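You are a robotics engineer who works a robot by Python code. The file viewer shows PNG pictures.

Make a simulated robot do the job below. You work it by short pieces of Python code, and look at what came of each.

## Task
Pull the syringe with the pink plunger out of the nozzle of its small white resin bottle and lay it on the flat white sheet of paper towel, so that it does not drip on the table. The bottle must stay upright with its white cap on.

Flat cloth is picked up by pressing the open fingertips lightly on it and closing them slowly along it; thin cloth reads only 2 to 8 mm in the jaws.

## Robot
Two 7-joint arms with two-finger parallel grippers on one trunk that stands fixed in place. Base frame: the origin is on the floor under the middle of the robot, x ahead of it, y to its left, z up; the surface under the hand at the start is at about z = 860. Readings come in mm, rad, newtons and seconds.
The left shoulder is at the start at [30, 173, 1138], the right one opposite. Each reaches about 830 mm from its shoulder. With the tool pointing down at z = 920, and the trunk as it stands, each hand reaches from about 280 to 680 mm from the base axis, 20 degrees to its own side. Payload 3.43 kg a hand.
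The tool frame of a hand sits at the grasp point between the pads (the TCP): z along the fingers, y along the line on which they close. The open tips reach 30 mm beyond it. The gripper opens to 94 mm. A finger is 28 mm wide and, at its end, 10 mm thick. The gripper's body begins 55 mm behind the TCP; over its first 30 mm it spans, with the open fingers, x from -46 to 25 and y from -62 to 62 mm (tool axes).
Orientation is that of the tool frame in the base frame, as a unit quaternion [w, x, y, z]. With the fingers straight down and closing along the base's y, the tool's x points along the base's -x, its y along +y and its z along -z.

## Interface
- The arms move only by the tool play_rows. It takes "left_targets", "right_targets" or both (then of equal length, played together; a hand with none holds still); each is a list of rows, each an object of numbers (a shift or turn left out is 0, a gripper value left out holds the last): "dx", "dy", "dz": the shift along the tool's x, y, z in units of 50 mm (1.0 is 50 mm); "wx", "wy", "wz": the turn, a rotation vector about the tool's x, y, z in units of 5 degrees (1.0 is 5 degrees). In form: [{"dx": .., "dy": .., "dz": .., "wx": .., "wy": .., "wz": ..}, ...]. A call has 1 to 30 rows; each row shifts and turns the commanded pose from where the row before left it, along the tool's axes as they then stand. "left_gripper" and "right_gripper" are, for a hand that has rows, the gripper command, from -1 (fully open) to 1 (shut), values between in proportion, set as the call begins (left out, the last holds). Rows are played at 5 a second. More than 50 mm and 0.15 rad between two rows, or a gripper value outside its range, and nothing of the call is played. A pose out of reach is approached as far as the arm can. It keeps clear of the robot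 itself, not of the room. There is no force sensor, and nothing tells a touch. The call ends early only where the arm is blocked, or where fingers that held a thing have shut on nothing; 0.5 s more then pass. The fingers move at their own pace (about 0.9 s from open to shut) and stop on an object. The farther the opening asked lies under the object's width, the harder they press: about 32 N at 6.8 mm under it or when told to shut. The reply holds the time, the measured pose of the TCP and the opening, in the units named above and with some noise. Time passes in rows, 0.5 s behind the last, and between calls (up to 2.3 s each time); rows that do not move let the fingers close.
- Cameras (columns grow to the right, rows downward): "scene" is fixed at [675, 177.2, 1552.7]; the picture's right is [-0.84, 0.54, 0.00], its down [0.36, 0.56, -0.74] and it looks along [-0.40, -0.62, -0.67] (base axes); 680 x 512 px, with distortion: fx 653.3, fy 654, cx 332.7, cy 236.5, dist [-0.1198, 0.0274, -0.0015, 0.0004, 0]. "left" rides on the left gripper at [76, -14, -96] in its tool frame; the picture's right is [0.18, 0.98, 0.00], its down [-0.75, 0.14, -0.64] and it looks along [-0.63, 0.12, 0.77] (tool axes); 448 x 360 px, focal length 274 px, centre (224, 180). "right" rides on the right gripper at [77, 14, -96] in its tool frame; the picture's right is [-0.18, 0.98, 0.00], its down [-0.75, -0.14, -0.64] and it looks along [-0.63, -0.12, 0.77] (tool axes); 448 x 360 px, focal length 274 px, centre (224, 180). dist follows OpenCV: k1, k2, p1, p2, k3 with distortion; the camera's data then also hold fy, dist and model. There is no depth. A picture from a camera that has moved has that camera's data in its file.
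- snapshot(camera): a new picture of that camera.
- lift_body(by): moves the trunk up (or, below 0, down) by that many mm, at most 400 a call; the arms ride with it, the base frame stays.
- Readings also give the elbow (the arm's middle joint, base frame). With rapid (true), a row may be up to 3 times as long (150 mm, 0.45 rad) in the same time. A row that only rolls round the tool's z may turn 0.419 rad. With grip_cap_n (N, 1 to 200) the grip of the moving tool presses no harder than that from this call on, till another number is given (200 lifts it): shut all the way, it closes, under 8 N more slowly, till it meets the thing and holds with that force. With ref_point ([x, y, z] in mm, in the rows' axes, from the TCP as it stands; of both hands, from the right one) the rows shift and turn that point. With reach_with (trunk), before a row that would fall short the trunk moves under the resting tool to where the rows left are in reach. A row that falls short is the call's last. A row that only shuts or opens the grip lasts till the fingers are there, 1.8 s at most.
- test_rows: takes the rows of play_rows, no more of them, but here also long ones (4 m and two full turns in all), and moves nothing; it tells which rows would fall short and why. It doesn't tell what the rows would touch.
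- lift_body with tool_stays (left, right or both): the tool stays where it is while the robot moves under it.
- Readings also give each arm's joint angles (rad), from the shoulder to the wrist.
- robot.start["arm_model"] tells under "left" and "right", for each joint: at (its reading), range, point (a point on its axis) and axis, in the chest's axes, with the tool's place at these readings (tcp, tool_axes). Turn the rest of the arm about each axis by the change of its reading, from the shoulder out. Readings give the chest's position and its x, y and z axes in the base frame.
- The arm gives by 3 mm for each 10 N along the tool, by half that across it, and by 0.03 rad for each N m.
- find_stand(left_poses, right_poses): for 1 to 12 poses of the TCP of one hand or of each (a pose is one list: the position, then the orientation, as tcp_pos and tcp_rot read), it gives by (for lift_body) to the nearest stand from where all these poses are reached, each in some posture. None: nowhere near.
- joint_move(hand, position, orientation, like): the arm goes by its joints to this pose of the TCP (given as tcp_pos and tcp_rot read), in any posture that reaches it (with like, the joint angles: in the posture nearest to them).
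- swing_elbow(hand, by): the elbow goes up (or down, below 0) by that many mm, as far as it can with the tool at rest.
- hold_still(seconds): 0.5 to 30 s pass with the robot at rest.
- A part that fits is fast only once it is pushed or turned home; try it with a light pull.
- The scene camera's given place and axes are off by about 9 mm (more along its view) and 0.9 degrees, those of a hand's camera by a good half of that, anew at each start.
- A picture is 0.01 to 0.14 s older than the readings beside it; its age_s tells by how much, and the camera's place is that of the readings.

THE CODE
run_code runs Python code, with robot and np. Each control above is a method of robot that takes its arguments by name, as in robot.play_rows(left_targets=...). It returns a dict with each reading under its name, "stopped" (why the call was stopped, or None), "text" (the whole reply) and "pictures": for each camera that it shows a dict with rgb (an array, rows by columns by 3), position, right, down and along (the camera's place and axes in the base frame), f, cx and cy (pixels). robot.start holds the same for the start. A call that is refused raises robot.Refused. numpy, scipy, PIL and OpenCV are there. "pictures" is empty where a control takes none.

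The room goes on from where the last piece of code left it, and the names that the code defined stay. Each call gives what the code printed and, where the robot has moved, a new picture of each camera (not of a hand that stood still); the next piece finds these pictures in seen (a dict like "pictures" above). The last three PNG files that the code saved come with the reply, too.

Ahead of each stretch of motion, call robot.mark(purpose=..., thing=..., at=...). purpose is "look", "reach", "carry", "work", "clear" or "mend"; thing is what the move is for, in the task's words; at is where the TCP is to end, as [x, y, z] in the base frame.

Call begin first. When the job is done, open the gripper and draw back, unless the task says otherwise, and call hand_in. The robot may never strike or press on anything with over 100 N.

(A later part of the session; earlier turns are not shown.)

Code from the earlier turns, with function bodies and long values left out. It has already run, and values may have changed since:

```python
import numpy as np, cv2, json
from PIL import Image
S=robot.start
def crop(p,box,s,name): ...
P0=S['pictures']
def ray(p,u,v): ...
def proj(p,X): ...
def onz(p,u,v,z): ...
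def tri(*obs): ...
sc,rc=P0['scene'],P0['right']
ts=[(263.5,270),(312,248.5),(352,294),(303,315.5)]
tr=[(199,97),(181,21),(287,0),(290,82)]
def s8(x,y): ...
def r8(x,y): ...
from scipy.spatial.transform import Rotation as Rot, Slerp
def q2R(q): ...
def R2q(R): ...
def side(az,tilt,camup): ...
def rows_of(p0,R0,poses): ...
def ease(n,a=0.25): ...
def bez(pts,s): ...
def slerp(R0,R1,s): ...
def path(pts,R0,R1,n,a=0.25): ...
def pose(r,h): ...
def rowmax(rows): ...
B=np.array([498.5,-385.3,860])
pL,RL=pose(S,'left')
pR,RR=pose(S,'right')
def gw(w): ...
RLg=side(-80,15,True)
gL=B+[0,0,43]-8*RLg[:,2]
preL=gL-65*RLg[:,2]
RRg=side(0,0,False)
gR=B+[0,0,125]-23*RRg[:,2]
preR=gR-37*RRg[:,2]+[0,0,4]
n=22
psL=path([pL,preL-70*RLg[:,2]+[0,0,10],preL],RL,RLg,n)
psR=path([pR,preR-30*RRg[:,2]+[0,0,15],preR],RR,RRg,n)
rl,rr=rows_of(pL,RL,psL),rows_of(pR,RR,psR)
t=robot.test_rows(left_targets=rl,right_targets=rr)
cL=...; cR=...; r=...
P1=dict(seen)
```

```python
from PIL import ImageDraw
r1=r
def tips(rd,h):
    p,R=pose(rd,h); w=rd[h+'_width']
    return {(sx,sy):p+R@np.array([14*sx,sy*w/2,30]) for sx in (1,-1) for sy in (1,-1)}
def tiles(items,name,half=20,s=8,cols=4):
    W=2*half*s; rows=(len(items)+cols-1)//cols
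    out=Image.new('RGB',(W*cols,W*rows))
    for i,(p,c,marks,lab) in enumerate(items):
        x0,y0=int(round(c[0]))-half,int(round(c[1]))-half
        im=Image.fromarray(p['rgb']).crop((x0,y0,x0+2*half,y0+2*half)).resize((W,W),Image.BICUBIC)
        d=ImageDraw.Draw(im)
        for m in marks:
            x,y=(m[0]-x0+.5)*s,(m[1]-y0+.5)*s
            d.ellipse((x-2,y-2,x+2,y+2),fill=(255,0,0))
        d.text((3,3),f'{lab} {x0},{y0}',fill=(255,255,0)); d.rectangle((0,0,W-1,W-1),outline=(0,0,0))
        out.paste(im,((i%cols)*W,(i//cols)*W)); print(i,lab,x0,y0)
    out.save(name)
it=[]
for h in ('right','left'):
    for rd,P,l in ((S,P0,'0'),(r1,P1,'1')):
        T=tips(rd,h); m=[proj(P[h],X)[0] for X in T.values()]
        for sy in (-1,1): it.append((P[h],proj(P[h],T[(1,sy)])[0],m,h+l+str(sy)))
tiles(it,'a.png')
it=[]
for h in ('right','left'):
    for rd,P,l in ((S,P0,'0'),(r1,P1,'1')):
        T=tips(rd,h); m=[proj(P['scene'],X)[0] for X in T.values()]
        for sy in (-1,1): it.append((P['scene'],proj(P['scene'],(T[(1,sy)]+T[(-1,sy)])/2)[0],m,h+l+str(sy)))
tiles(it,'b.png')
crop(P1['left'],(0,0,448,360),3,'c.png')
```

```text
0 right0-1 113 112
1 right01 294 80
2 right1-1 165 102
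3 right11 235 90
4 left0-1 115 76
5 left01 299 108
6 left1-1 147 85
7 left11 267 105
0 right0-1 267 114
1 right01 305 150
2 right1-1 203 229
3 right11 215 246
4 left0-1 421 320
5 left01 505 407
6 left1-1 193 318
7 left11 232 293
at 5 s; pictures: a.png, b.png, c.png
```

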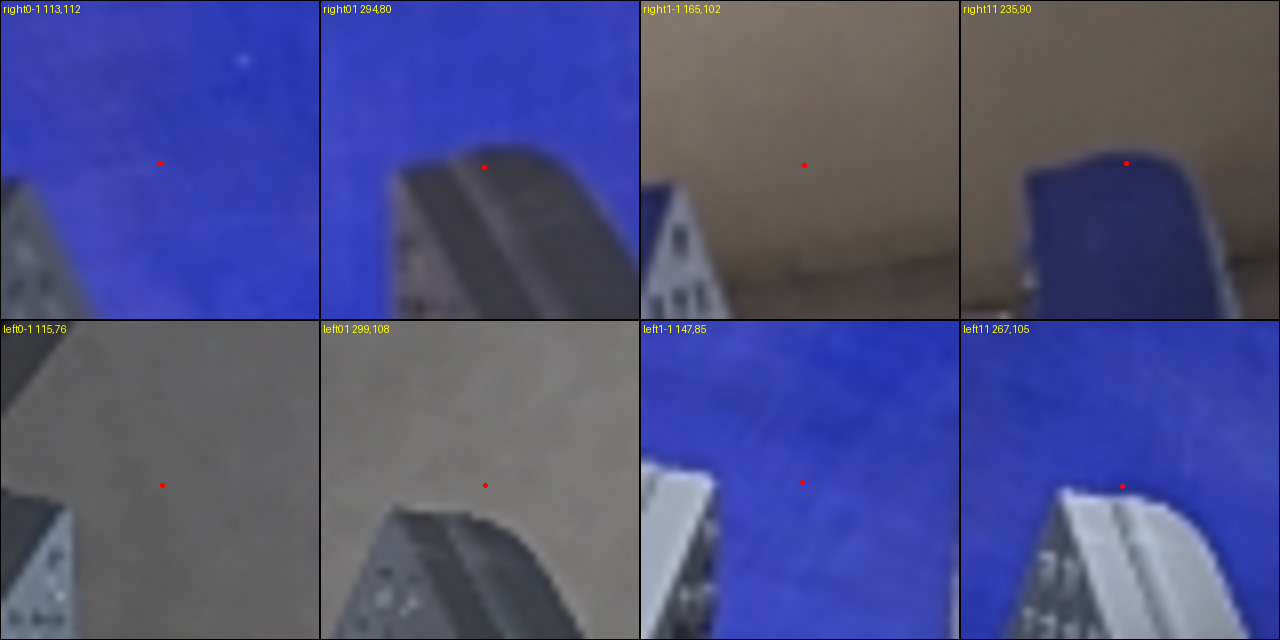

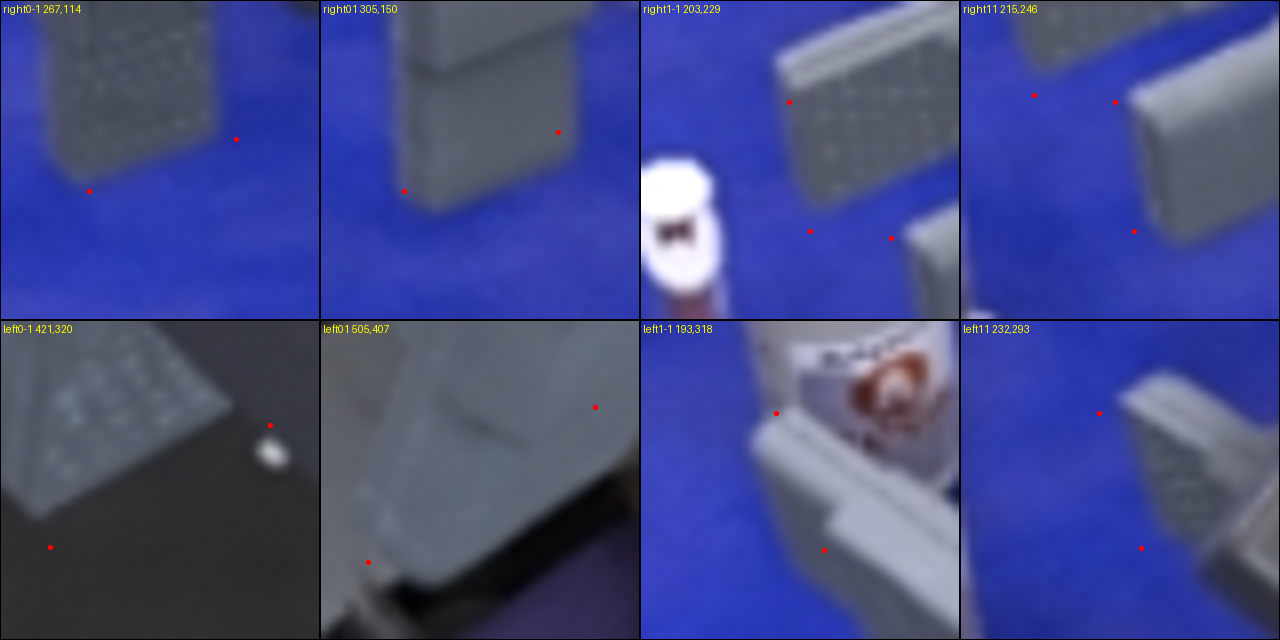

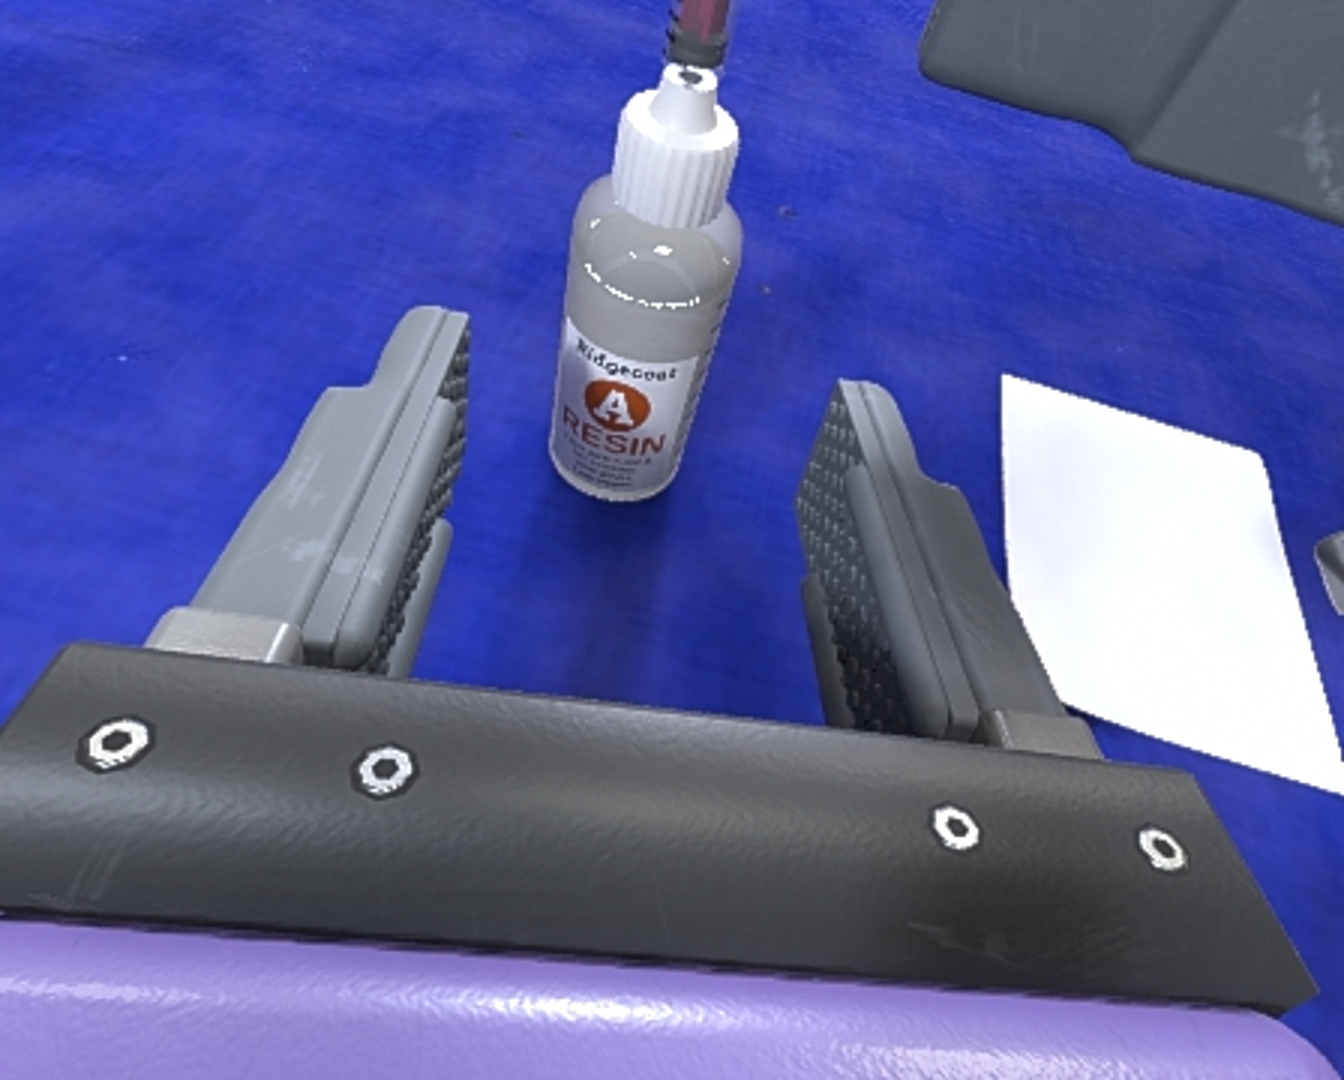

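```python
from scipy.optimize import least_squares
def adj(p,e):
    M=np.stack([p['right'],p['down'],p['along']],1)
    U,_,Vt=np.linalg.svd(M); M=U@Vt
    M2=M@Rot.from_rotvec(np.radians(e[3:6])).as_matrix()
    q=dict(p); q['position']=np.array(p['position'])+M@e[:3]; q['right'],q['down'],q['along']=M2.T
    return q
def quad(p,guess):
    g=p['rgb'][...,:2].astype(np.float32).mean(2); L=[]
    from scipy.ndimage import map_coordinates as mc
    guess=np.array(guess,float); c=guess.mean(0)
    for a,b in zip(guess,np.roll(guess,-1,0)):
        t=(b-a)/np.linalg.norm(b-a); nn=np.array([t[1],-t[0]]); nn*=np.sign(nn@(a-c)); pts=[]
        for s in np.linspace(.15,.7,20):
            ks=np.linspace(-4,4,81); Q=a+(b-a)*s+ks[:,None]*nn
            v=mc(g,[Q[:,1],Q[:,0]],order=1,mode='nearest'); m=(v[:8].mean()+v[-8:].mean())/2
            pts.append(Q[np.argmax(v<m)])
        vx,vy,x0,y0=cv2.fitLine(np.array(pts,np.float32),cv2.DIST_HUBER,0,.01,.01).ravel()
        L.append(np.cross([x0,y0,1],[x0+vx,y0+vy,1]))
    out=[np.cross(L[i-1],L[i]) for i in range(4)]
    return [o[:2]/o[2] for o in out]
ts2=quad(sc,ts); tr2=quad(rc,tr); print(ts2,tr2)
RD={0:S,1:r1}; PP={0:P0,1:P1}
def z6(x,y): return (140+x/6-.5,y/6-.5)
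obs=[]  # (cam, frame, key, uv, sigma)
for cam,fr,h,sx,sy,uv,sg in [
 ('right',0,'right',1,-1,(115.6,134.0),.7),('right',0,'right',1,1,(302.5,100.5),.7),('right',1,'right',1,-1,(169.5,124.1),.7),('right',1,'right',1,1,(242.4,111.0),.7),
 ('right',0,'right',-1,-1,(135.5,173.8),1),('right',0,'right',-1,1,(302.5,147.8),2),
 ('left',0,'left',1,-1,(123.5,98.6),.7),('left',0,'left',1,1,(307.6,130.6),.7),('left',1,'left',1,-1,(156,104),.7),('left',1,'left',1,1,(279,125.4),.7),('left',1,'left',-1,1,(264.2,167.2),1),
 ('scene',0,'right',-1,-1,(276.5,136.9),.8),('scene',0,'right',1,-1,(293.9,130.6),.8),('scene',1,'right',1,-1,(224.75,255.1),.8),('scene',1,'right',-1,-1,(222.1,239.75),.8),('scene',1,'right',-1,1,(235.75,257),.8),
 ('scene',0,'left',-1,-1,(425.25,344.5),1.2),('scene',0,'left',1,-1,(449.75,330.1),1.2),('scene',1,'left',1,1,(251.25,302.25),.8),('scene',1,'left',1,-1,(211.6,328.1),1)]:
    obs.append((cam,fr,('tip',h,sx,sy),uv,sg))
for i in range(4):
    obs.append(('scene',0,('tw',i),ts2[i],.5)); obs.append(('right',0,('tw',i),tr2[i],.7))
obs+= [('left',1,('tw',0),(333.5,124.2),.8),('left',1,('tw',1),(420,151.2),.8),
 ('left',1,('ax',0),z6(541,155),.8),('right',1,('ax',0),z6(414,357),1.2),
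 ('right',1,('ax',1),z6(513,826),.8),('scene',0,('ax',1),s8(300,188),.6),('right',0,('ax',1),r8(428,808),.8),
 ('right',1,('ax',2),z6(528,903),.8),('scene',0,('ax',2),s8(294,140),.6),
 ('left',1,('ax',3),z6(523,238),.8),('scene',0,('ax',3),s8(352,448),.6),('right',0,('ax',3),r8(362,518),.8),
 ('left',1,('ax',4),z6(388,900),1.5)]
def pt(x,fr,k):
    if k[0]=='tip':
        p,R=pose(RD[fr],k[1]); return p+R@np.array([x[18]*k[2],k[3]*(RD[fr][k[1]+'_width']/2+x[20]),x[19]])
    if k[0]=='tw': return np.array([x[22+2*k[1]],x[23+2*k[1]],x[21]+.5])
    if k[0]=='ax': return np.array([x[30],x[31],x[32+k[1]] if k[1]<4 else x[21]])
ci={'scene':0,'right':6,'left':12}
x0=np.concatenate([np.zeros(18),[13,29.5,0,860],[391,-464,304,-464,306,-349,391,-349],[499,-385],[955,1005,1015,946]])
def res(x):
    o=[]
    for cam,fr,k,uv,sg in obs: o+=list((proj(adj(PP[fr][cam],x[ci[cam]:ci[cam]+6]),pt(x,fr,k))[0]-uv)/sg)
    o+=list(x[:3]/7)+list(x[3:6]/.6)+list(x[6:9]/3.5)+list(x[9:12]/.4)+list(x[12:15]/3.5)+list(x[15:18]/.4)
    o+=[(x[18]-13.3)/1,(x[19]-29.7)/.5,x[20]/.4,(x[21]-860)/4]
    return np.array(o)
f=least_squares(res,x0); X=f.x; sd=np.sqrt(np.diag(np.linalg.inv(f.jac.T@f.jac)))
print('cams',X[:18].reshape(3,6)); print('finger,table',X[18:22],sd[18:22]); print('towel',X[22:30]); print('axis',X[30:],sd[30:])
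print(np.round(f.fun[:2*len(obs)].reshape(-1,2),1).tolist())
def cal(p,cam): return adj(p,X[ci[cam]:ci[cam]+6])
pr=cal(P1['right'],'right'); pl=cal(P1['left'],'left')
a=onz(pr,*z6(413,860),X[33]);b=onz(pr,*z6(614,792),X[33]); print('flange',a,b,np.linalg.norm(a-b),np.degrees(np.arctan2(*(b-a)[[1,0]])))
print('flange near end',onz(cal(sc,'scene'),*s8(312,243),X[33]))
def dia(p,a,b,z):
    o,d1=ray(p,*a);o,d2=ray(p,*b); return np.linalg.norm(np.array([X[30],X[31],z])-o)*np.arccos(d1@d2)
print('barrel',dia(pr,z6(405,580),z6(512,558),975),'bottle',dia(pl,z6(288,620),z6(600,660),895))
```

```text
[array([261.067, 269.211]), array([311.606, 247.659]), array([352.789, 294.23 ]), array([302.218, 318.167])] [array([197.998,  95.943]), array([179.775,  20.931]), array([286.94 ,  -0.791]), array([288.978,  81.801])]
cams [[  0.542  -5.28  -11.283  -0.531   0.015   0.569]
 [  6.316  -0.061   3.292   0.239   0.322   0.141]
 [  4.266   0.535  -1.061   0.029   0.32   -0.111]]
finger,table [ 13.364  29.641   0.532 860.702] [0.189 0.37  0.192 0.964]
towel [ 393.969 -458.755  306.794 -457.134  308.283 -341.455  394.203 -342.65 ]
axis [ 500.007 -380.314  956.634 1006.26  1016.183  949.279] [0.302 0.353 0.408 0.582 0.638 0.509]
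[[0.3, -0.3], [-0.1, 0.9], [-0.6, -0.4], [0.2, -0.2], [0.3, -0.2], [0.1, -0.1], [0.6, -2.4], [2.6, -1.5], [-0.2, 2.2], [-2.3, 1.8], [-1.1, -0.6], [0.6, -0.5], [0.5, -0.5], [0.2, 0.5], [0.3, 1.0], [-0.3, 0.9], [-0.1, -0.4], [0.9, -0.5], [-0.5, 0.1], [0.0, -0.1], [1.9, -0.3], [-0.1, 1.7], [0.0, 0.1], [0.0, 0.1], [-0.3, -0.4], [0.4, -0.1], [-1.4, 0.7], [-0.0, -1.9], [-0.3, -0.5], [0.2, -0.1], [-0.2, -0.3], [0.1, -0.4], [0.1, 0.4], [-0.0, 0.2], [-0.6, -0.5], [0.3, 0.1], [-0.7, 0.4], [0.0, 0.6], [-0.6, -1.3], [0.0, 0.4], [0.5, 1.1]]
flange [ 496.792 -391.356 1006.26 ] [ 504.179 -369.072 1006.26 ] 23.476835757821743 71.65984547220249
flange near end [ 503.459 -368.598 1006.26 ]
barrel 10.576865194493482 bottle 34.84865241879396
at 5 s; pictures: none, as the robot has not moved
```

```python
B=np.array([500.0,-380.3,860.7])
gL=B+[0,0,42]-8*RLg[:,2]; gR=np.array([B[0]-23,B[1],987.])
n=8
psL=path([cL[0],gL-30*RLg[:,2],gL],RLg,RLg,n)
psR=path([cR[0],gR-22*RRg[:,2],gR],RRg,RRg,n)
rl,rr=rows_of(*cL,psL),rows_of(*cR,psR)
t=robot.test_rows(left_targets=rl,right_targets=rr); print(t['text'])
if 'every row is in reach' in t['text']:
    robot.mark(purpose='reach',thing='small white resin bottle and its syringe with the pink plunger',at=[float(v) for v in gL])
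    r=robot.play_rows(left_targets=rl,right_targets=rr)
    print(r['text']); print(gL,gR)
    cL=(gL,RLg); cR=(gR,RRg); r2=r
    crop(r['pictures']['left'],(100,0,348,240),4,'a.png'); crop(r['pictures']['right'],(100,0,348,240),4,'b.png')
```

```text
every row is in reach
time: 7.2
left_tcp_pos: [499.4, -373.0, 903.8]
left_tcp_rot: [0.392, 0.607, -0.509, 0.468]
left_width: 61.8
left_joint angles: [-0.19, 1.801, 0.803, 0.916, 0.78, 0.264, 0.853]
left_elbow: [327.3, 59.9, 1075.3]
right_tcp_pos: [477.0, -379.4, 988.8]
right_tcp_rot: [0.706, -0.002, 0.708, 0.0]
right_width: 36.0
right_joint angles: [0.229, 0.888, -0.658, 2.173, 2.545, 1.71, -2.983]
right_elbow: [286.5, -315.1, 1280.3]
left joints allow a turn about the tool's z of: [5.061, -2.269]
right joints allow a turn about the tool's z of: [6.283, -0.349]
trunk travel left (down, up): [-255.0, 155.0]
chest position: [-1.2, 0.5, 1137.8]
chest axes: [[1.0, 0.0, 0.0], [0.0, 1.0, 0.0001], [0.0, -0.0001, 1.0]]
[ 498.658 -372.69   904.771] [ 477.  -380.3  987. ]
Traceback (most recent call last):
  File "code8", line 14, in <module>
    crop(r['pictures']['left'],(100,0,348,240),4,'a.png'); crop(r['pictures']['right'],(100,0,348,240),4,'b.png')
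         ~~~~~~~~~~~~~^^^^^^^^
KeyError: 'left'
at 7 s; pictures: scene, right, left
```

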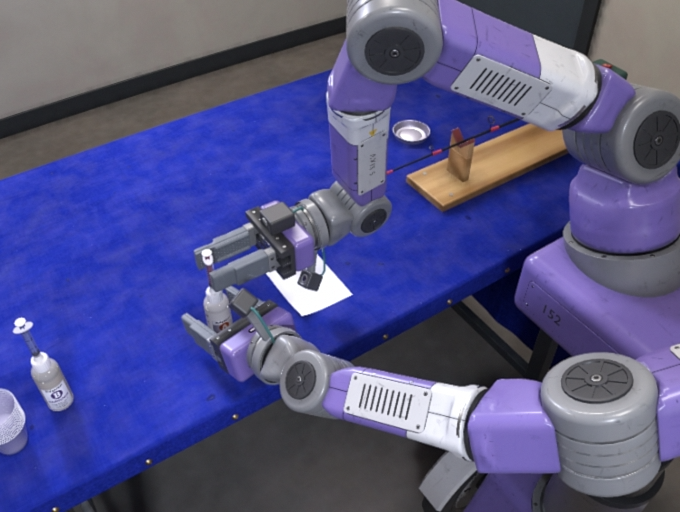

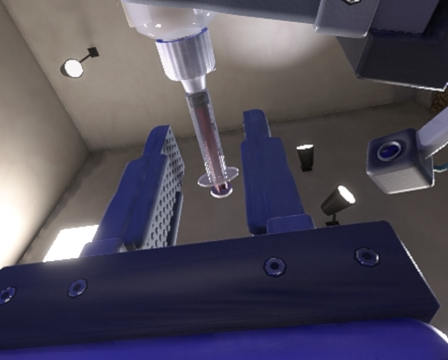

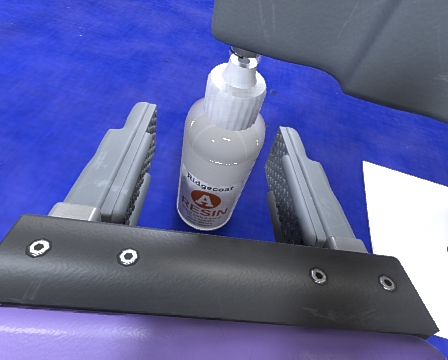

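```python
P2=dict(seen)
def over(p,cam,box,s,name,marks):
    q=cal(p,cam); im=Image.fromarray(p['rgb']).crop(box); im=im.resize((im.width*s,im.height*s),Image.BICUBIC); d=ImageDraw.Draw(im)
    for Xp,col in marks:
        u,v=proj(q,Xp)[0]; x,y=(u-box[0]+.5)*s,(v-box[1]+.5)*s; d.ellipse((x-3,y-3,x+3,y+3),fill=col)
    im.save(name)
ax=[([B[0],B[1],z],'red') for z in (860.7,900,949.3,956.6,1006.3,1016.2)]
p,R=pose(r2,'right'); mR=[(p+R@[x,0,23],'lime') for x in (-13,0,13)]+[(v,'yellow') for v in tips(r2,'right').values()]
p,R=pose(r2,'left'); mL=[(p+R@[0,0,8],'lime')]+[(v,'yellow') for v in tips(r2,'left').values()]
over(P2['left'],'left',(100,0,348,240),4,'a.png',ax+mL+mR)
over(P2['right'],'right',(100,0,348,240),4,'b.png',ax+mR)
over(P2['scene'],'scene',(160,200,340,380),5,'c.png',ax+mR+mL)
```

```text
at 7 s; pictures: a.png, b.png, c.png
```

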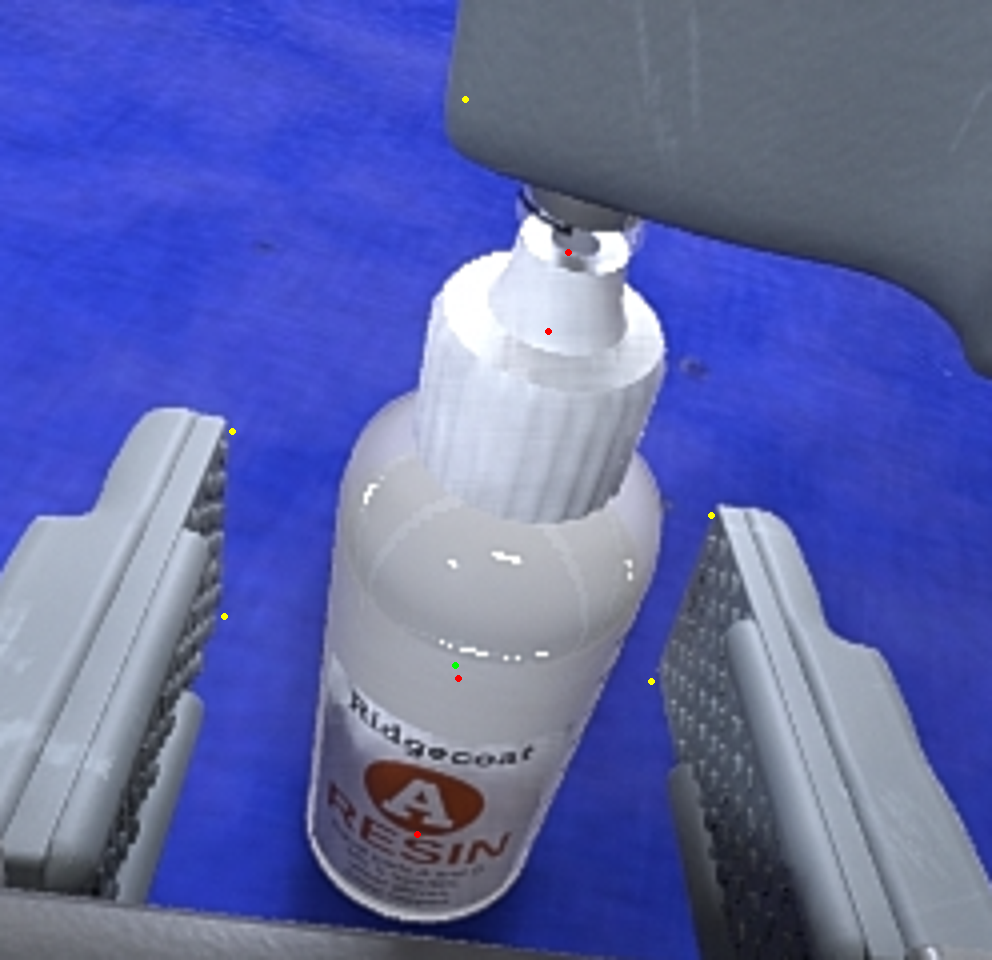

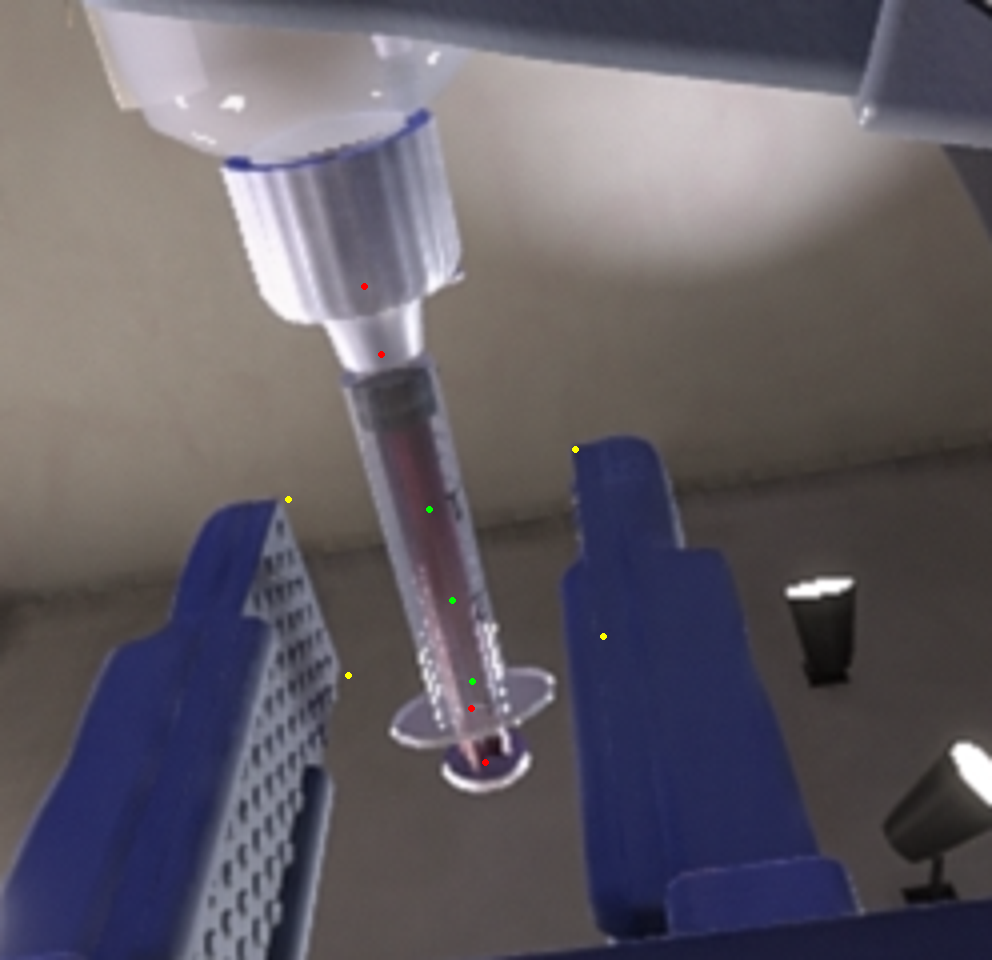

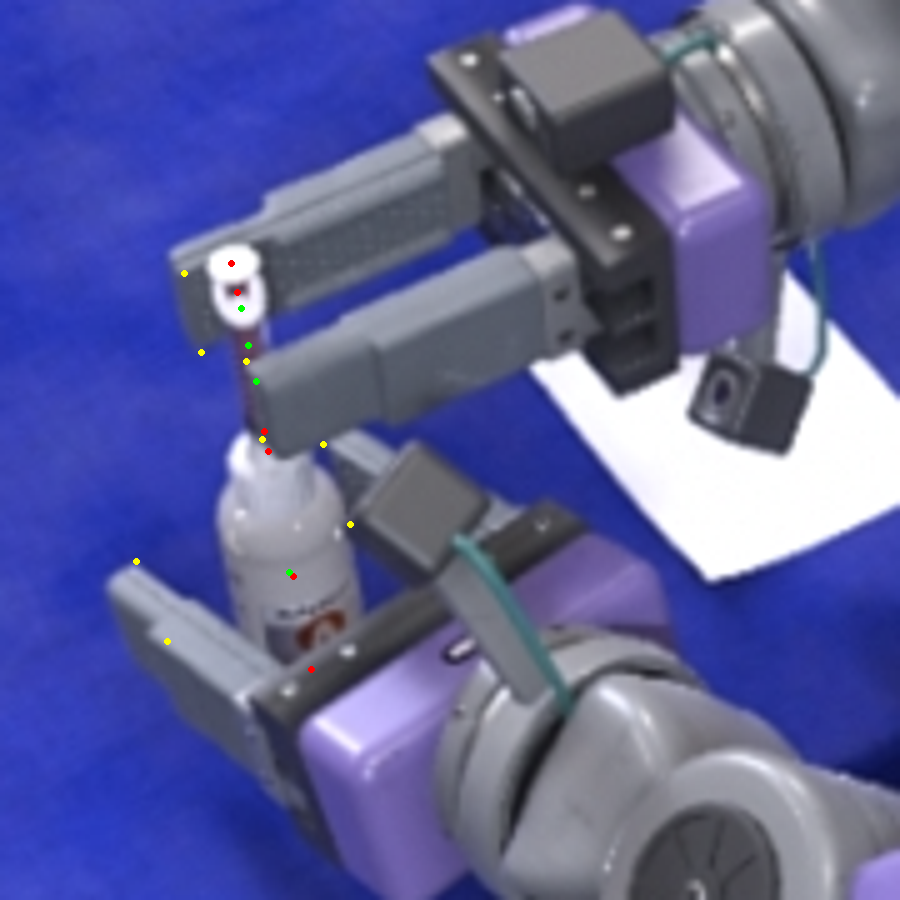

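```python
robot.mark(purpose='reach',thing='small white resin bottle',at=[float(v) for v in gL])
r=robot.play_rows(left_targets=[{'dx':0}],left_gripper=1,grip_cap_n=16)
print(r['text'])
if 28<r['left_width']<40:
    robot.mark(purpose='reach',thing='syringe with the pink plunger',at=[float(v) for v in gR])
    r=robot.play_rows(right_targets=[{'dx':0}],right_gripper=1,grip_cap_n=16)
    print(r['text'])
r3=r
```

```text
time: 8.7
left_tcp_pos: [499.3, -373.0, 903.9]
left_tcp_rot: [0.392, 0.607, -0.509, 0.468]
left_width: 36.0
left_joint angles: [-0.19, 1.801, 0.803, 0.918, 0.78, 0.262, 0.853]
left_elbow: [327.3, 59.9, 1075.3]
right_tcp_pos: [476.8, -379.3, 988.8]
right_tcp_rot: [0.705, -0.002, 0.709, -0.001]
right_width: 36.0
right_joint angles: [0.229, 0.888, -0.658, 2.173, 2.545, 1.71, -2.983]
right_elbow: [286.5, -315.1, 1280.3]
left joints allow a turn about the tool's z of: [5.061, -2.269]
trunk travel left (down, up): [-255.0, 155.0]
chest position: [-1.2, 0.6, 1137.8]
chest axes: [[1.0, 0.0, 0.0], [0.0, 1.0, 0.0], [0.0, 0.0, 1.0]]
time: 11.0
left_tcp_pos: [499.3, -373.1, 903.9]
left_tcp_rot: [0.391, 0.608, -0.51, 0.467]
left_width: 36.0
left_joint angles: [-0.192, 1.801, 0.803, 0.918, 0.78, 0.262, 0.853]
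left_elbow: [327.3, 59.9, 1075.3]
right_tcp_pos: [476.8, -379.4, 988.7]
right_tcp_rot: [0.707, -0.001, 0.707, 0.002]
right_width: 9.3
right_joint angles: [0.232, 0.89, -0.654, 2.171, 2.545, 1.716, -2.978]
right_elbow: [286.5, -315.1, 1280.3]
right joints allow a turn about the tool's z of: [6.283, -0.349]
trunk travel left (down, up): [-255.0, 155.0]
chest position: [-1.2, 0.6, 1137.8]
chest axes: [[1.0, 0.0, 0.0], [0.0, 1.0, 0.0], [0.0, 0.0, 1.0]]
at 11 s; pictures: scene, right, left
```

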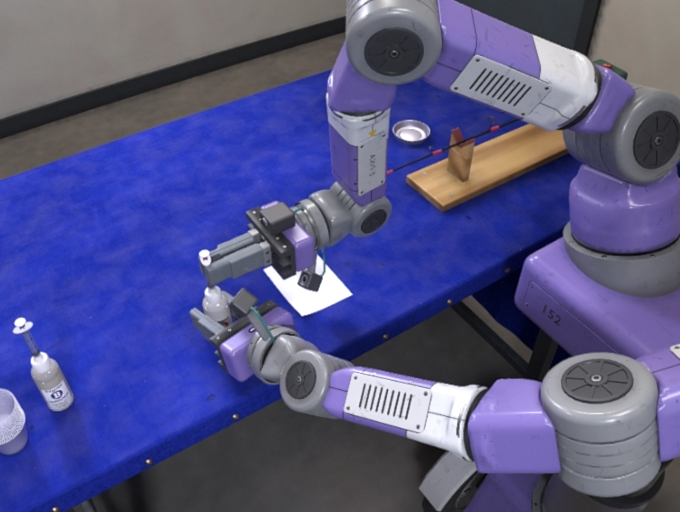

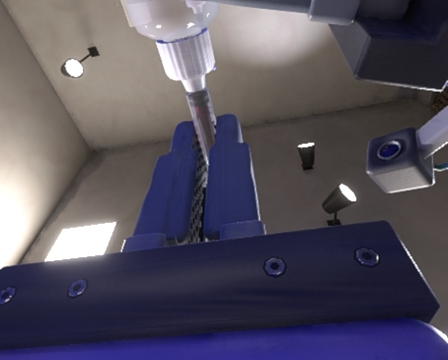

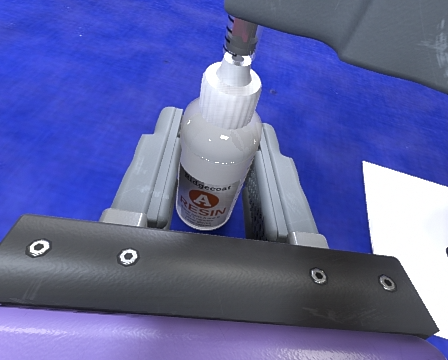

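```python
P3=dict(seen)
p,R=pose(r3,'right'); mR=[(p+R@[x,0,23],'lime') for x in (-13,0,13)]+[(v,'yellow') for v in tips(r3,'right').values()]
over(P3['left'],'left',(100,0,348,240),4,'a.png',ax+mR)
over(P3['right'],'right',(100,0,348,240),4,'b.png',ax+mR)
over(P3['scene'],'scene',(180,230,260,330),10,'c.png',ax+mR)
TW=X[22:30].reshape(4,2); TC=TW.mean(0); print(TC)
for yaw in (0,30,45,60,90,-30,-45,-60,-90):
    Rf=side(yaw,90,False); up=gR+[0,0,28]; fin=np.array([TC[0],TC[1],893.])
    ps=path([gR,up],RRg,RRg,3)+path([up,up+[-40,0,25],fin+[0,0,110],fin],RRg,Rf,24)
    print(yaw,robot.test_rows(right_targets=rows_of(*cR,ps))['text'])
```

```text
[ 350.812 -399.998]
0 every row is in reach
30 every row is in reach
45 every row is in reach
60 every row is in reach
90 right hand would fall short: row 19, 20, 21, 23 (row 19: joint 6, 7 at its end (1 is at the shoulder); short by 8.0 mm and 0.052 rad; another posture of the arm reaches the last pose; with reach_with the robot looks for a place from which the rows are in reach)
-30 every row is in reach
-45 every row is in reach
-60 every row is in reach
-90 every row is in reach
at 11 s; pictures: scene, a.png, b.png, c.png
```

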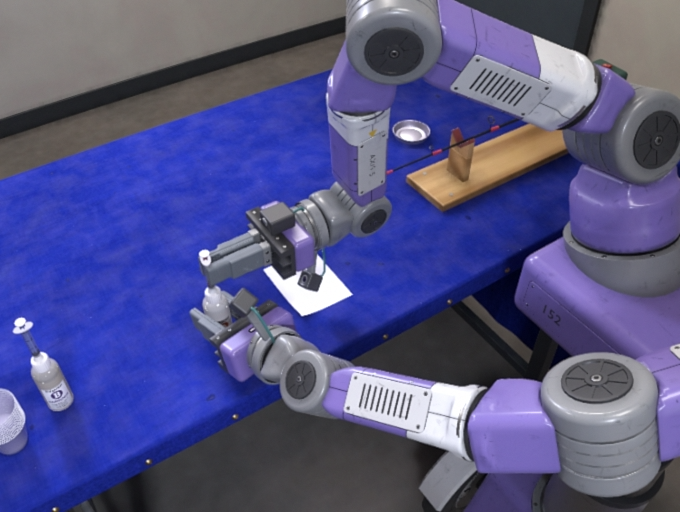

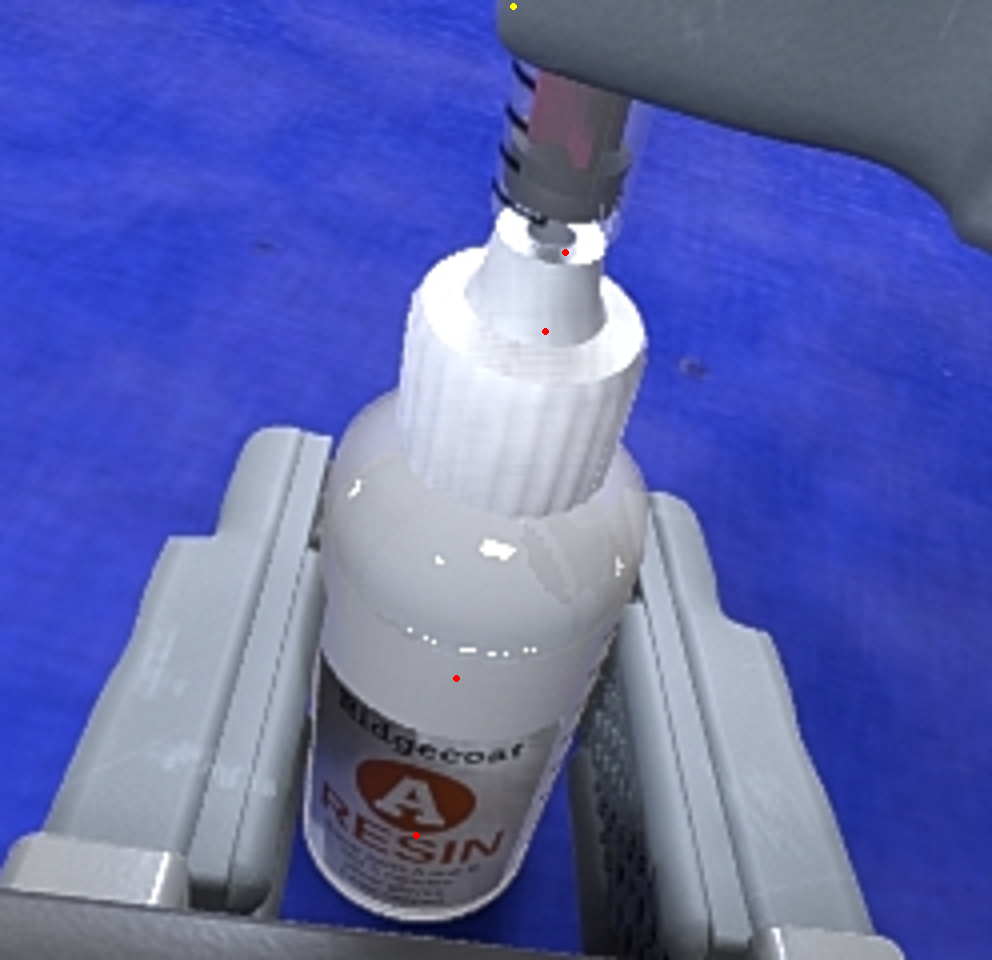

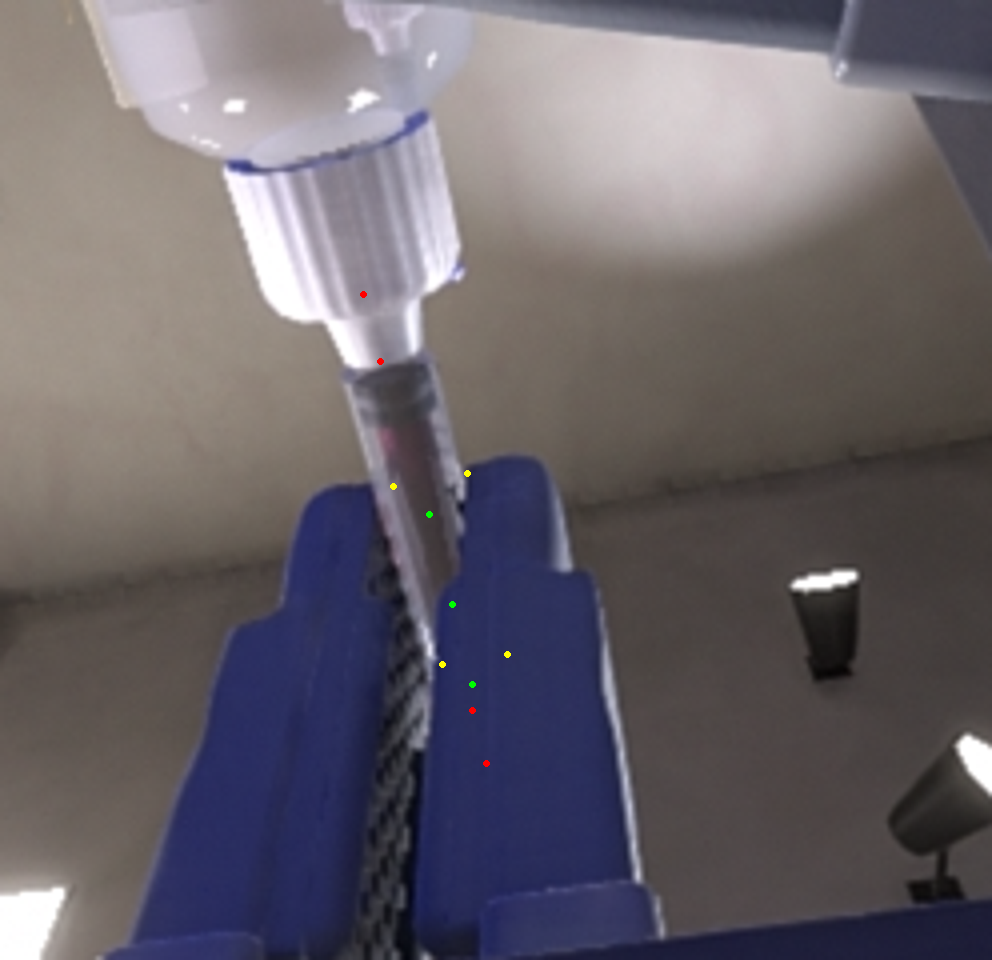

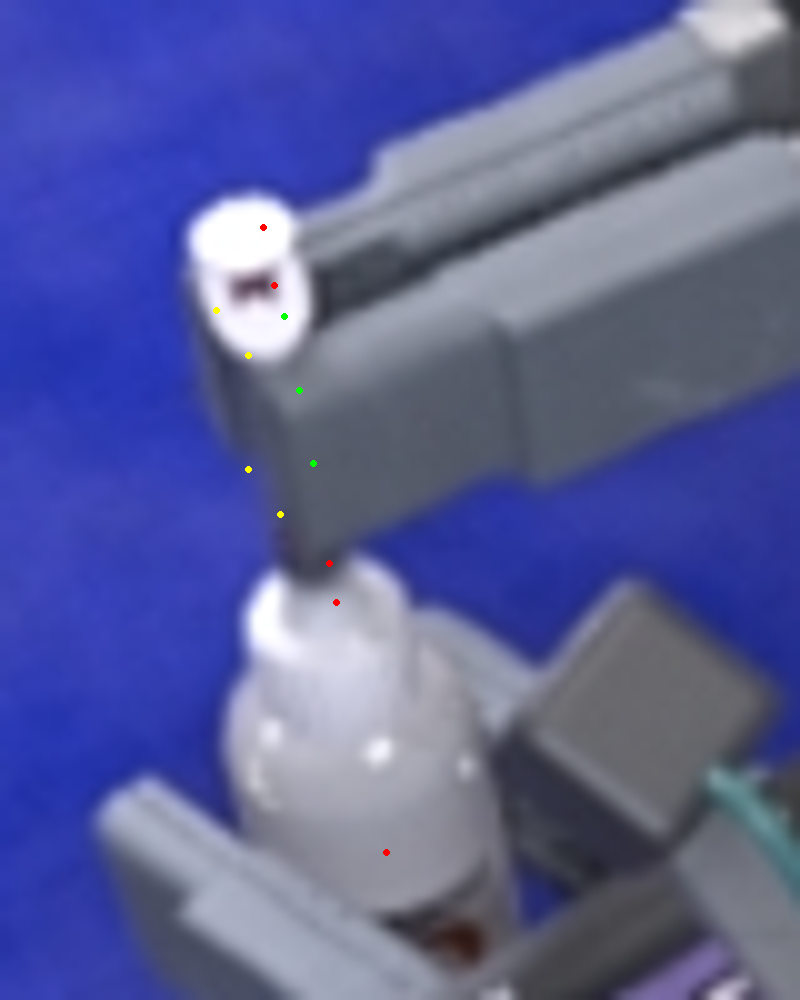

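```python
up=gR+[0.4,0,26]
robot.mark(purpose='work',thing='syringe with the pink plunger',at=[float(v) for v in up])
r=robot.play_rows(right_targets=rows_of(*cR,path([gR,up],RRg,RRg,8,0.4)))
print(r['text']); cR=(up,RRg); r4=r
```

```text
time: 12.9
left_tcp_pos: [499.3, -373.0, 903.9]
left_tcp_rot: [0.391, 0.607, -0.509, 0.469]
left_width: 36.0
left_joint angles: [-0.19, 1.801, 0.805, 0.918, 0.78, 0.262, 0.853]
left_elbow: [327.3, 59.9, 1075.3]
right_tcp_pos: [478.2, -377.5, 1012.4]
right_tcp_rot: [0.707, 0.0, 0.707, 0.002]
right_width: 9.2
right_joint angles: [0.192, 0.812, -0.681, 2.21, 2.525, 1.67, -2.967]
right_elbow: [272.4, -309.9, 1304.5]
right joints allow a turn about the tool's z of: [6.283, -0.524]
trunk travel left (down, up): [-255.0, 155.0]
chest position: [-1.2, 0.6, 1137.8]
chest axes: [[1.0, 0.0, 0.0], [0.0, 1.0, 0.0], [0.0, 0.0, 1.0]]
at 13 s; pictures: scene, right
```

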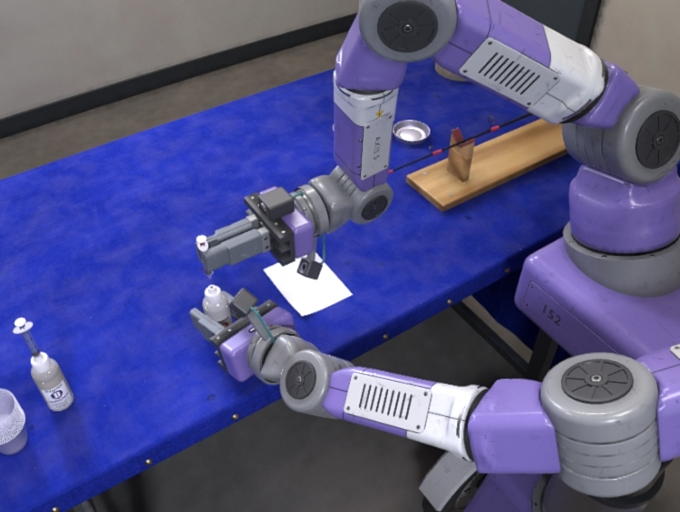

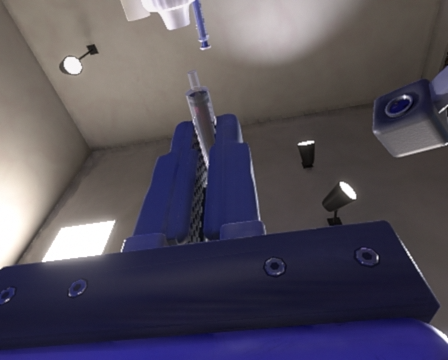

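```python
P4=dict(seen); s=robot.snapshot(camera='left'); P4['left']=s['pictures']['left']; print(s.get('time'))
p,R=pose(r4,'right'); mR=[(p+R@[x,0,25],'lime') for x in (-27.5,-17.5,0,31,39)]+[(v,'yellow') for v in tips(r4,'right').values()]
over(P4['left'],'left',(100,0,348,240),4,'a.png',ax[:4]+mR)
over(P4['right'],'right',(130,0,280,170),6,'b.png',ax[:4]+mR)
over(P4['scene'],'scene',(180,225,260,330),10,'c.png',ax[:4]+mR)
```

```text
None
at 13 s; pictures: a.png, b.png, c.png
```

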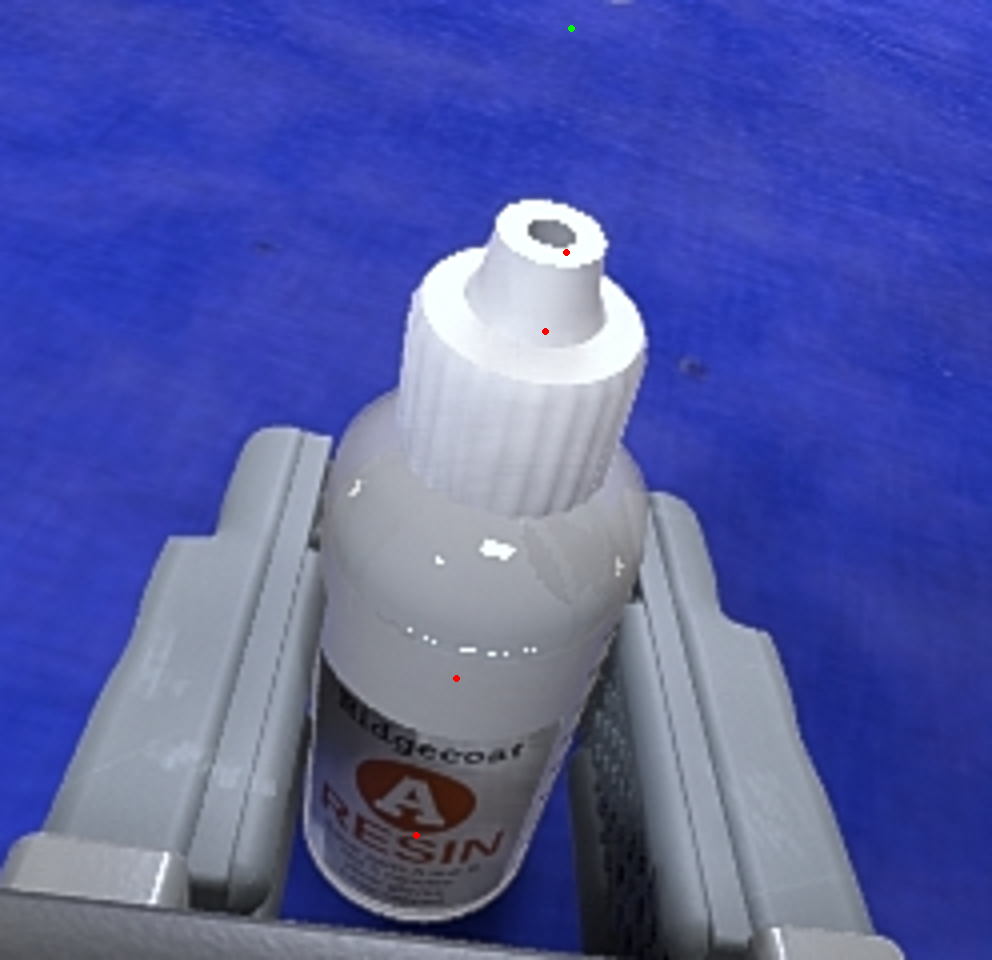

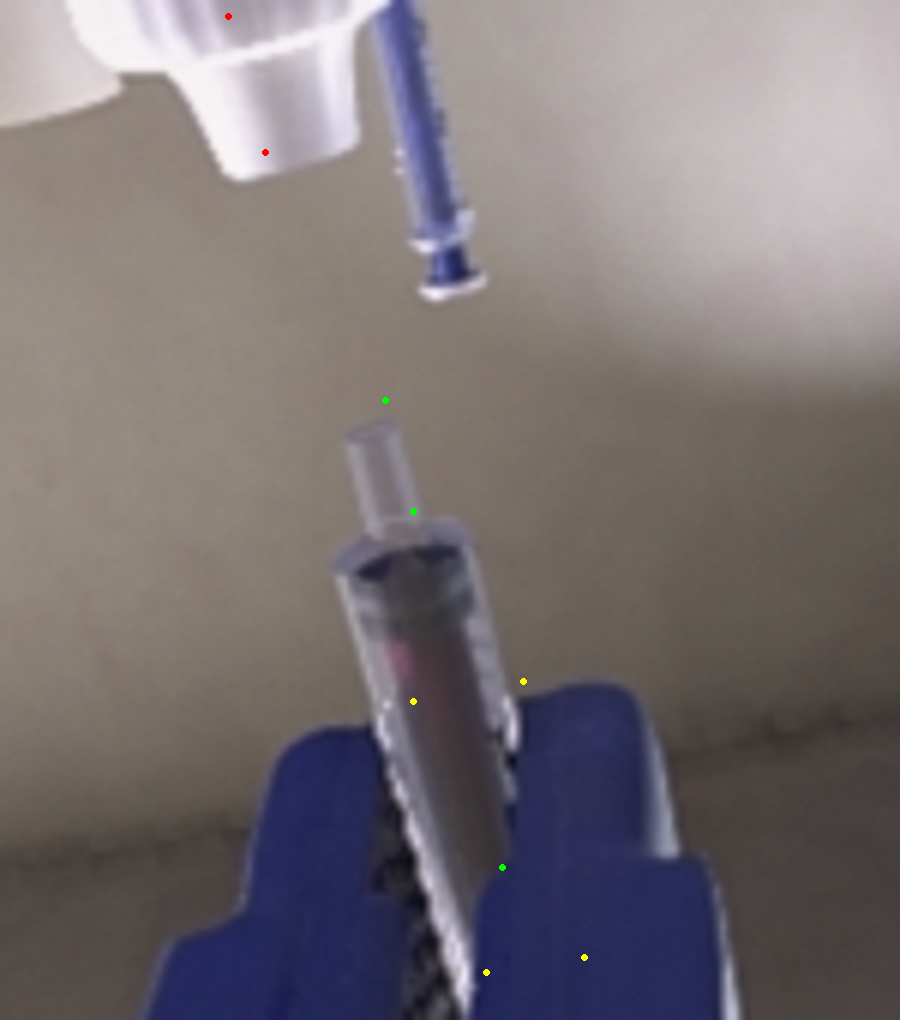

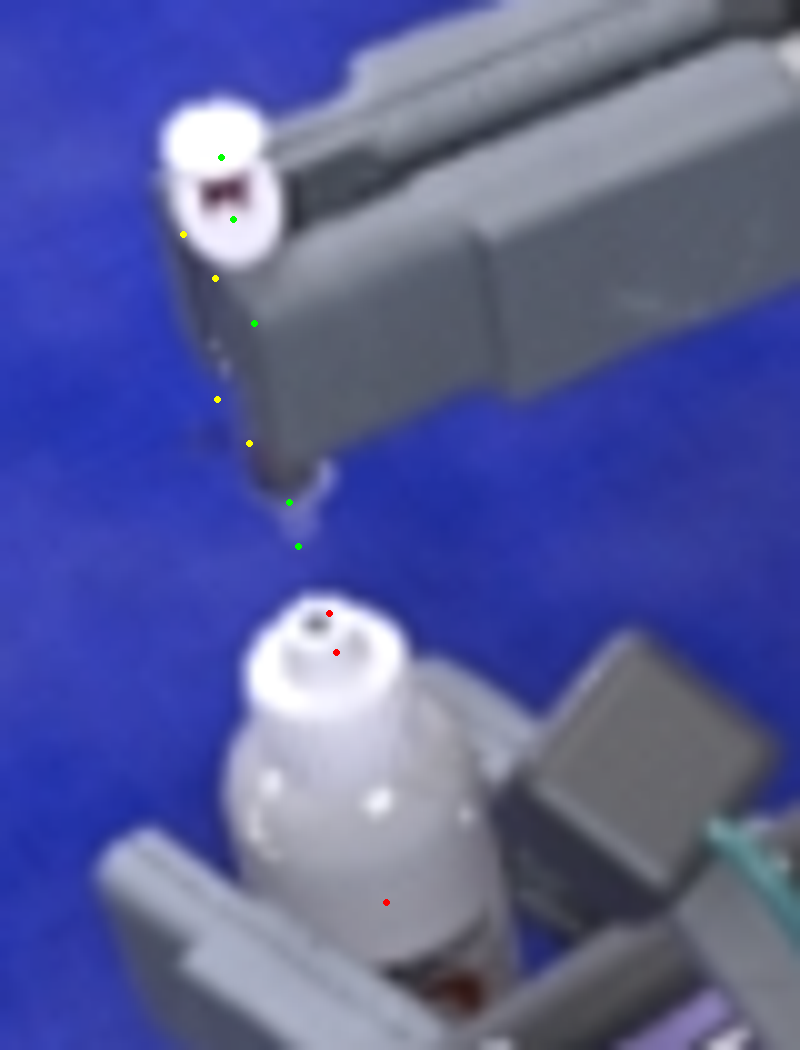

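```python
Rf=side(-45,90,False)
fin=np.array([TC[0],TC[1],894.5])-6*Rf[:,0]
n=20
pts=[up,up+[-70,0,8],fin+[0,0,80],fin]
sp=ease(n,0.3); sr=np.concatenate([ease(n-3,0.2),np.ones(3)])
ps=[(bez(pts,a),slerp(RRg,Rf,b)) for a,b in zip(sp,sr)]
rr=rows_of(*cR,ps); print(rowmax(rr))
for p,R in ps[::2]: print(p,'tip',p+R@[38,0,25],'cam',p+R@[77,14,-96],'wrist',p+R@[0,0,-205])
t=robot.test_rows(right_targets=rr); print(t['text'])
if 'every row is in reach' in t['text']:
    robot.mark(purpose='carry',thing='syringe with the pink plunger',at=[float(v) for v in fin])
    r=robot.play_rows(right_targets=rr); print(r['text']); print(fin,R2q(Rf)); cR=(fin,Rf); r5=r
```

```text
(np.float64(14.360168051548538), np.float64(0.12630672922488265))
[ 476.152 -380.303 1013.137] tip [ 500.54  -380.213  974.742] cam [ 379.028 -365.156  937.782] wrist [ 271.183 -378.953 1016.427]
[ 466.307 -380.499 1013.82 ] tip [ 485.615 -379.455  972.648] cam [ 361.449 -356.342  952.482] wrist [ 263.8   -369.189 1043.617]
[ 447.437 -381.733 1013.02 ] tip [ 457.711 -378.188  968.851] cam [ 334.946 -343.508  978.012] wrist [ 257.746 -357.483 1086.874]
[ 422.533 -385.046 1007.   ] tip [ 423.528 -377.97   962.079] cam [ 309.536 -334.714 1000.717] wrist [ 256.125 -353.225 1122.415]
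[ 399.859 -389.723  994.908] tip [ 392.022 -378.331  951.575] cam [ 293.65  -330.188 1017.629] wrist [ 265.634 -356.363 1146.222]
[ 381.167 -394.818  977.245] tip [ 365.507 -378.6    937.739] cam [ 288.607 -329.57  1027.408] wrist [ 285.983 -366.05  1156.514]
[ 367.065 -399.495  954.378] tip [ 345.086 -378.247  920.696] cam [ 294.149 -332.386 1028.678] wrist [ 315.301 -381.157 1151.885]
[ 358.418 -402.808  927.92 ] tip [ 332.533 -377.335  900.532] cam [ 306.142 -337.262 1019.089] wrist [ 345.215 -397.544 1132.426]
[ 355.5   -404.042  907.065] tip [ 328.63  -377.172  882.065] cam [ 310.952 -339.696 1003.065] wrist [ 355.5   -404.042 1112.065]
[ 355.06  -404.239  895.925] tip [ 328.19  -377.368  870.925] cam [ 310.513 -339.892  991.925] wrist [ 355.06  -404.239 1100.925]
every row is in reach
time: 17.5
left_tcp_pos: [499.3, -373.0, 903.9]
left_tcp_rot: [0.392, 0.607, -0.51, 0.468]
left_width: 36.0
left_joint angles: [-0.19, 1.801, 0.803, 0.918, 0.78, 0.262, 0.853]
left_elbow: [327.3, 59.9, 1075.3]
right_tcp_pos: [356.4, -403.4, 893.2]
right_tcp_rot: [0.003, 0.382, 0.924, -0.002]
right_width: 9.2
right_joint angles: [0.74, 0.534, 0.157, 1.979, 2.384, -0.548, -2.332]
right_elbow: [176.0, -381.2, 1337.3]
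right joints allow a turn about the tool's z of: [5.585, -0.873]
trunk travel left (down, up): [-255.0, 155.0]
chest position: [-1.2, 0.6, 1137.9]
chest axes: [[1.0, 0.0, 0.0], [0.0, 1.0, 0.0], [0.0, 0.0, 1.0]]
[ 355.055 -404.241  894.5  ] [2.8285652807192507e-17, 0.3826834323650897, 0.9238795325112867, -1.1716301013315743e-17]
at 17 s; pictures: scene, right
```

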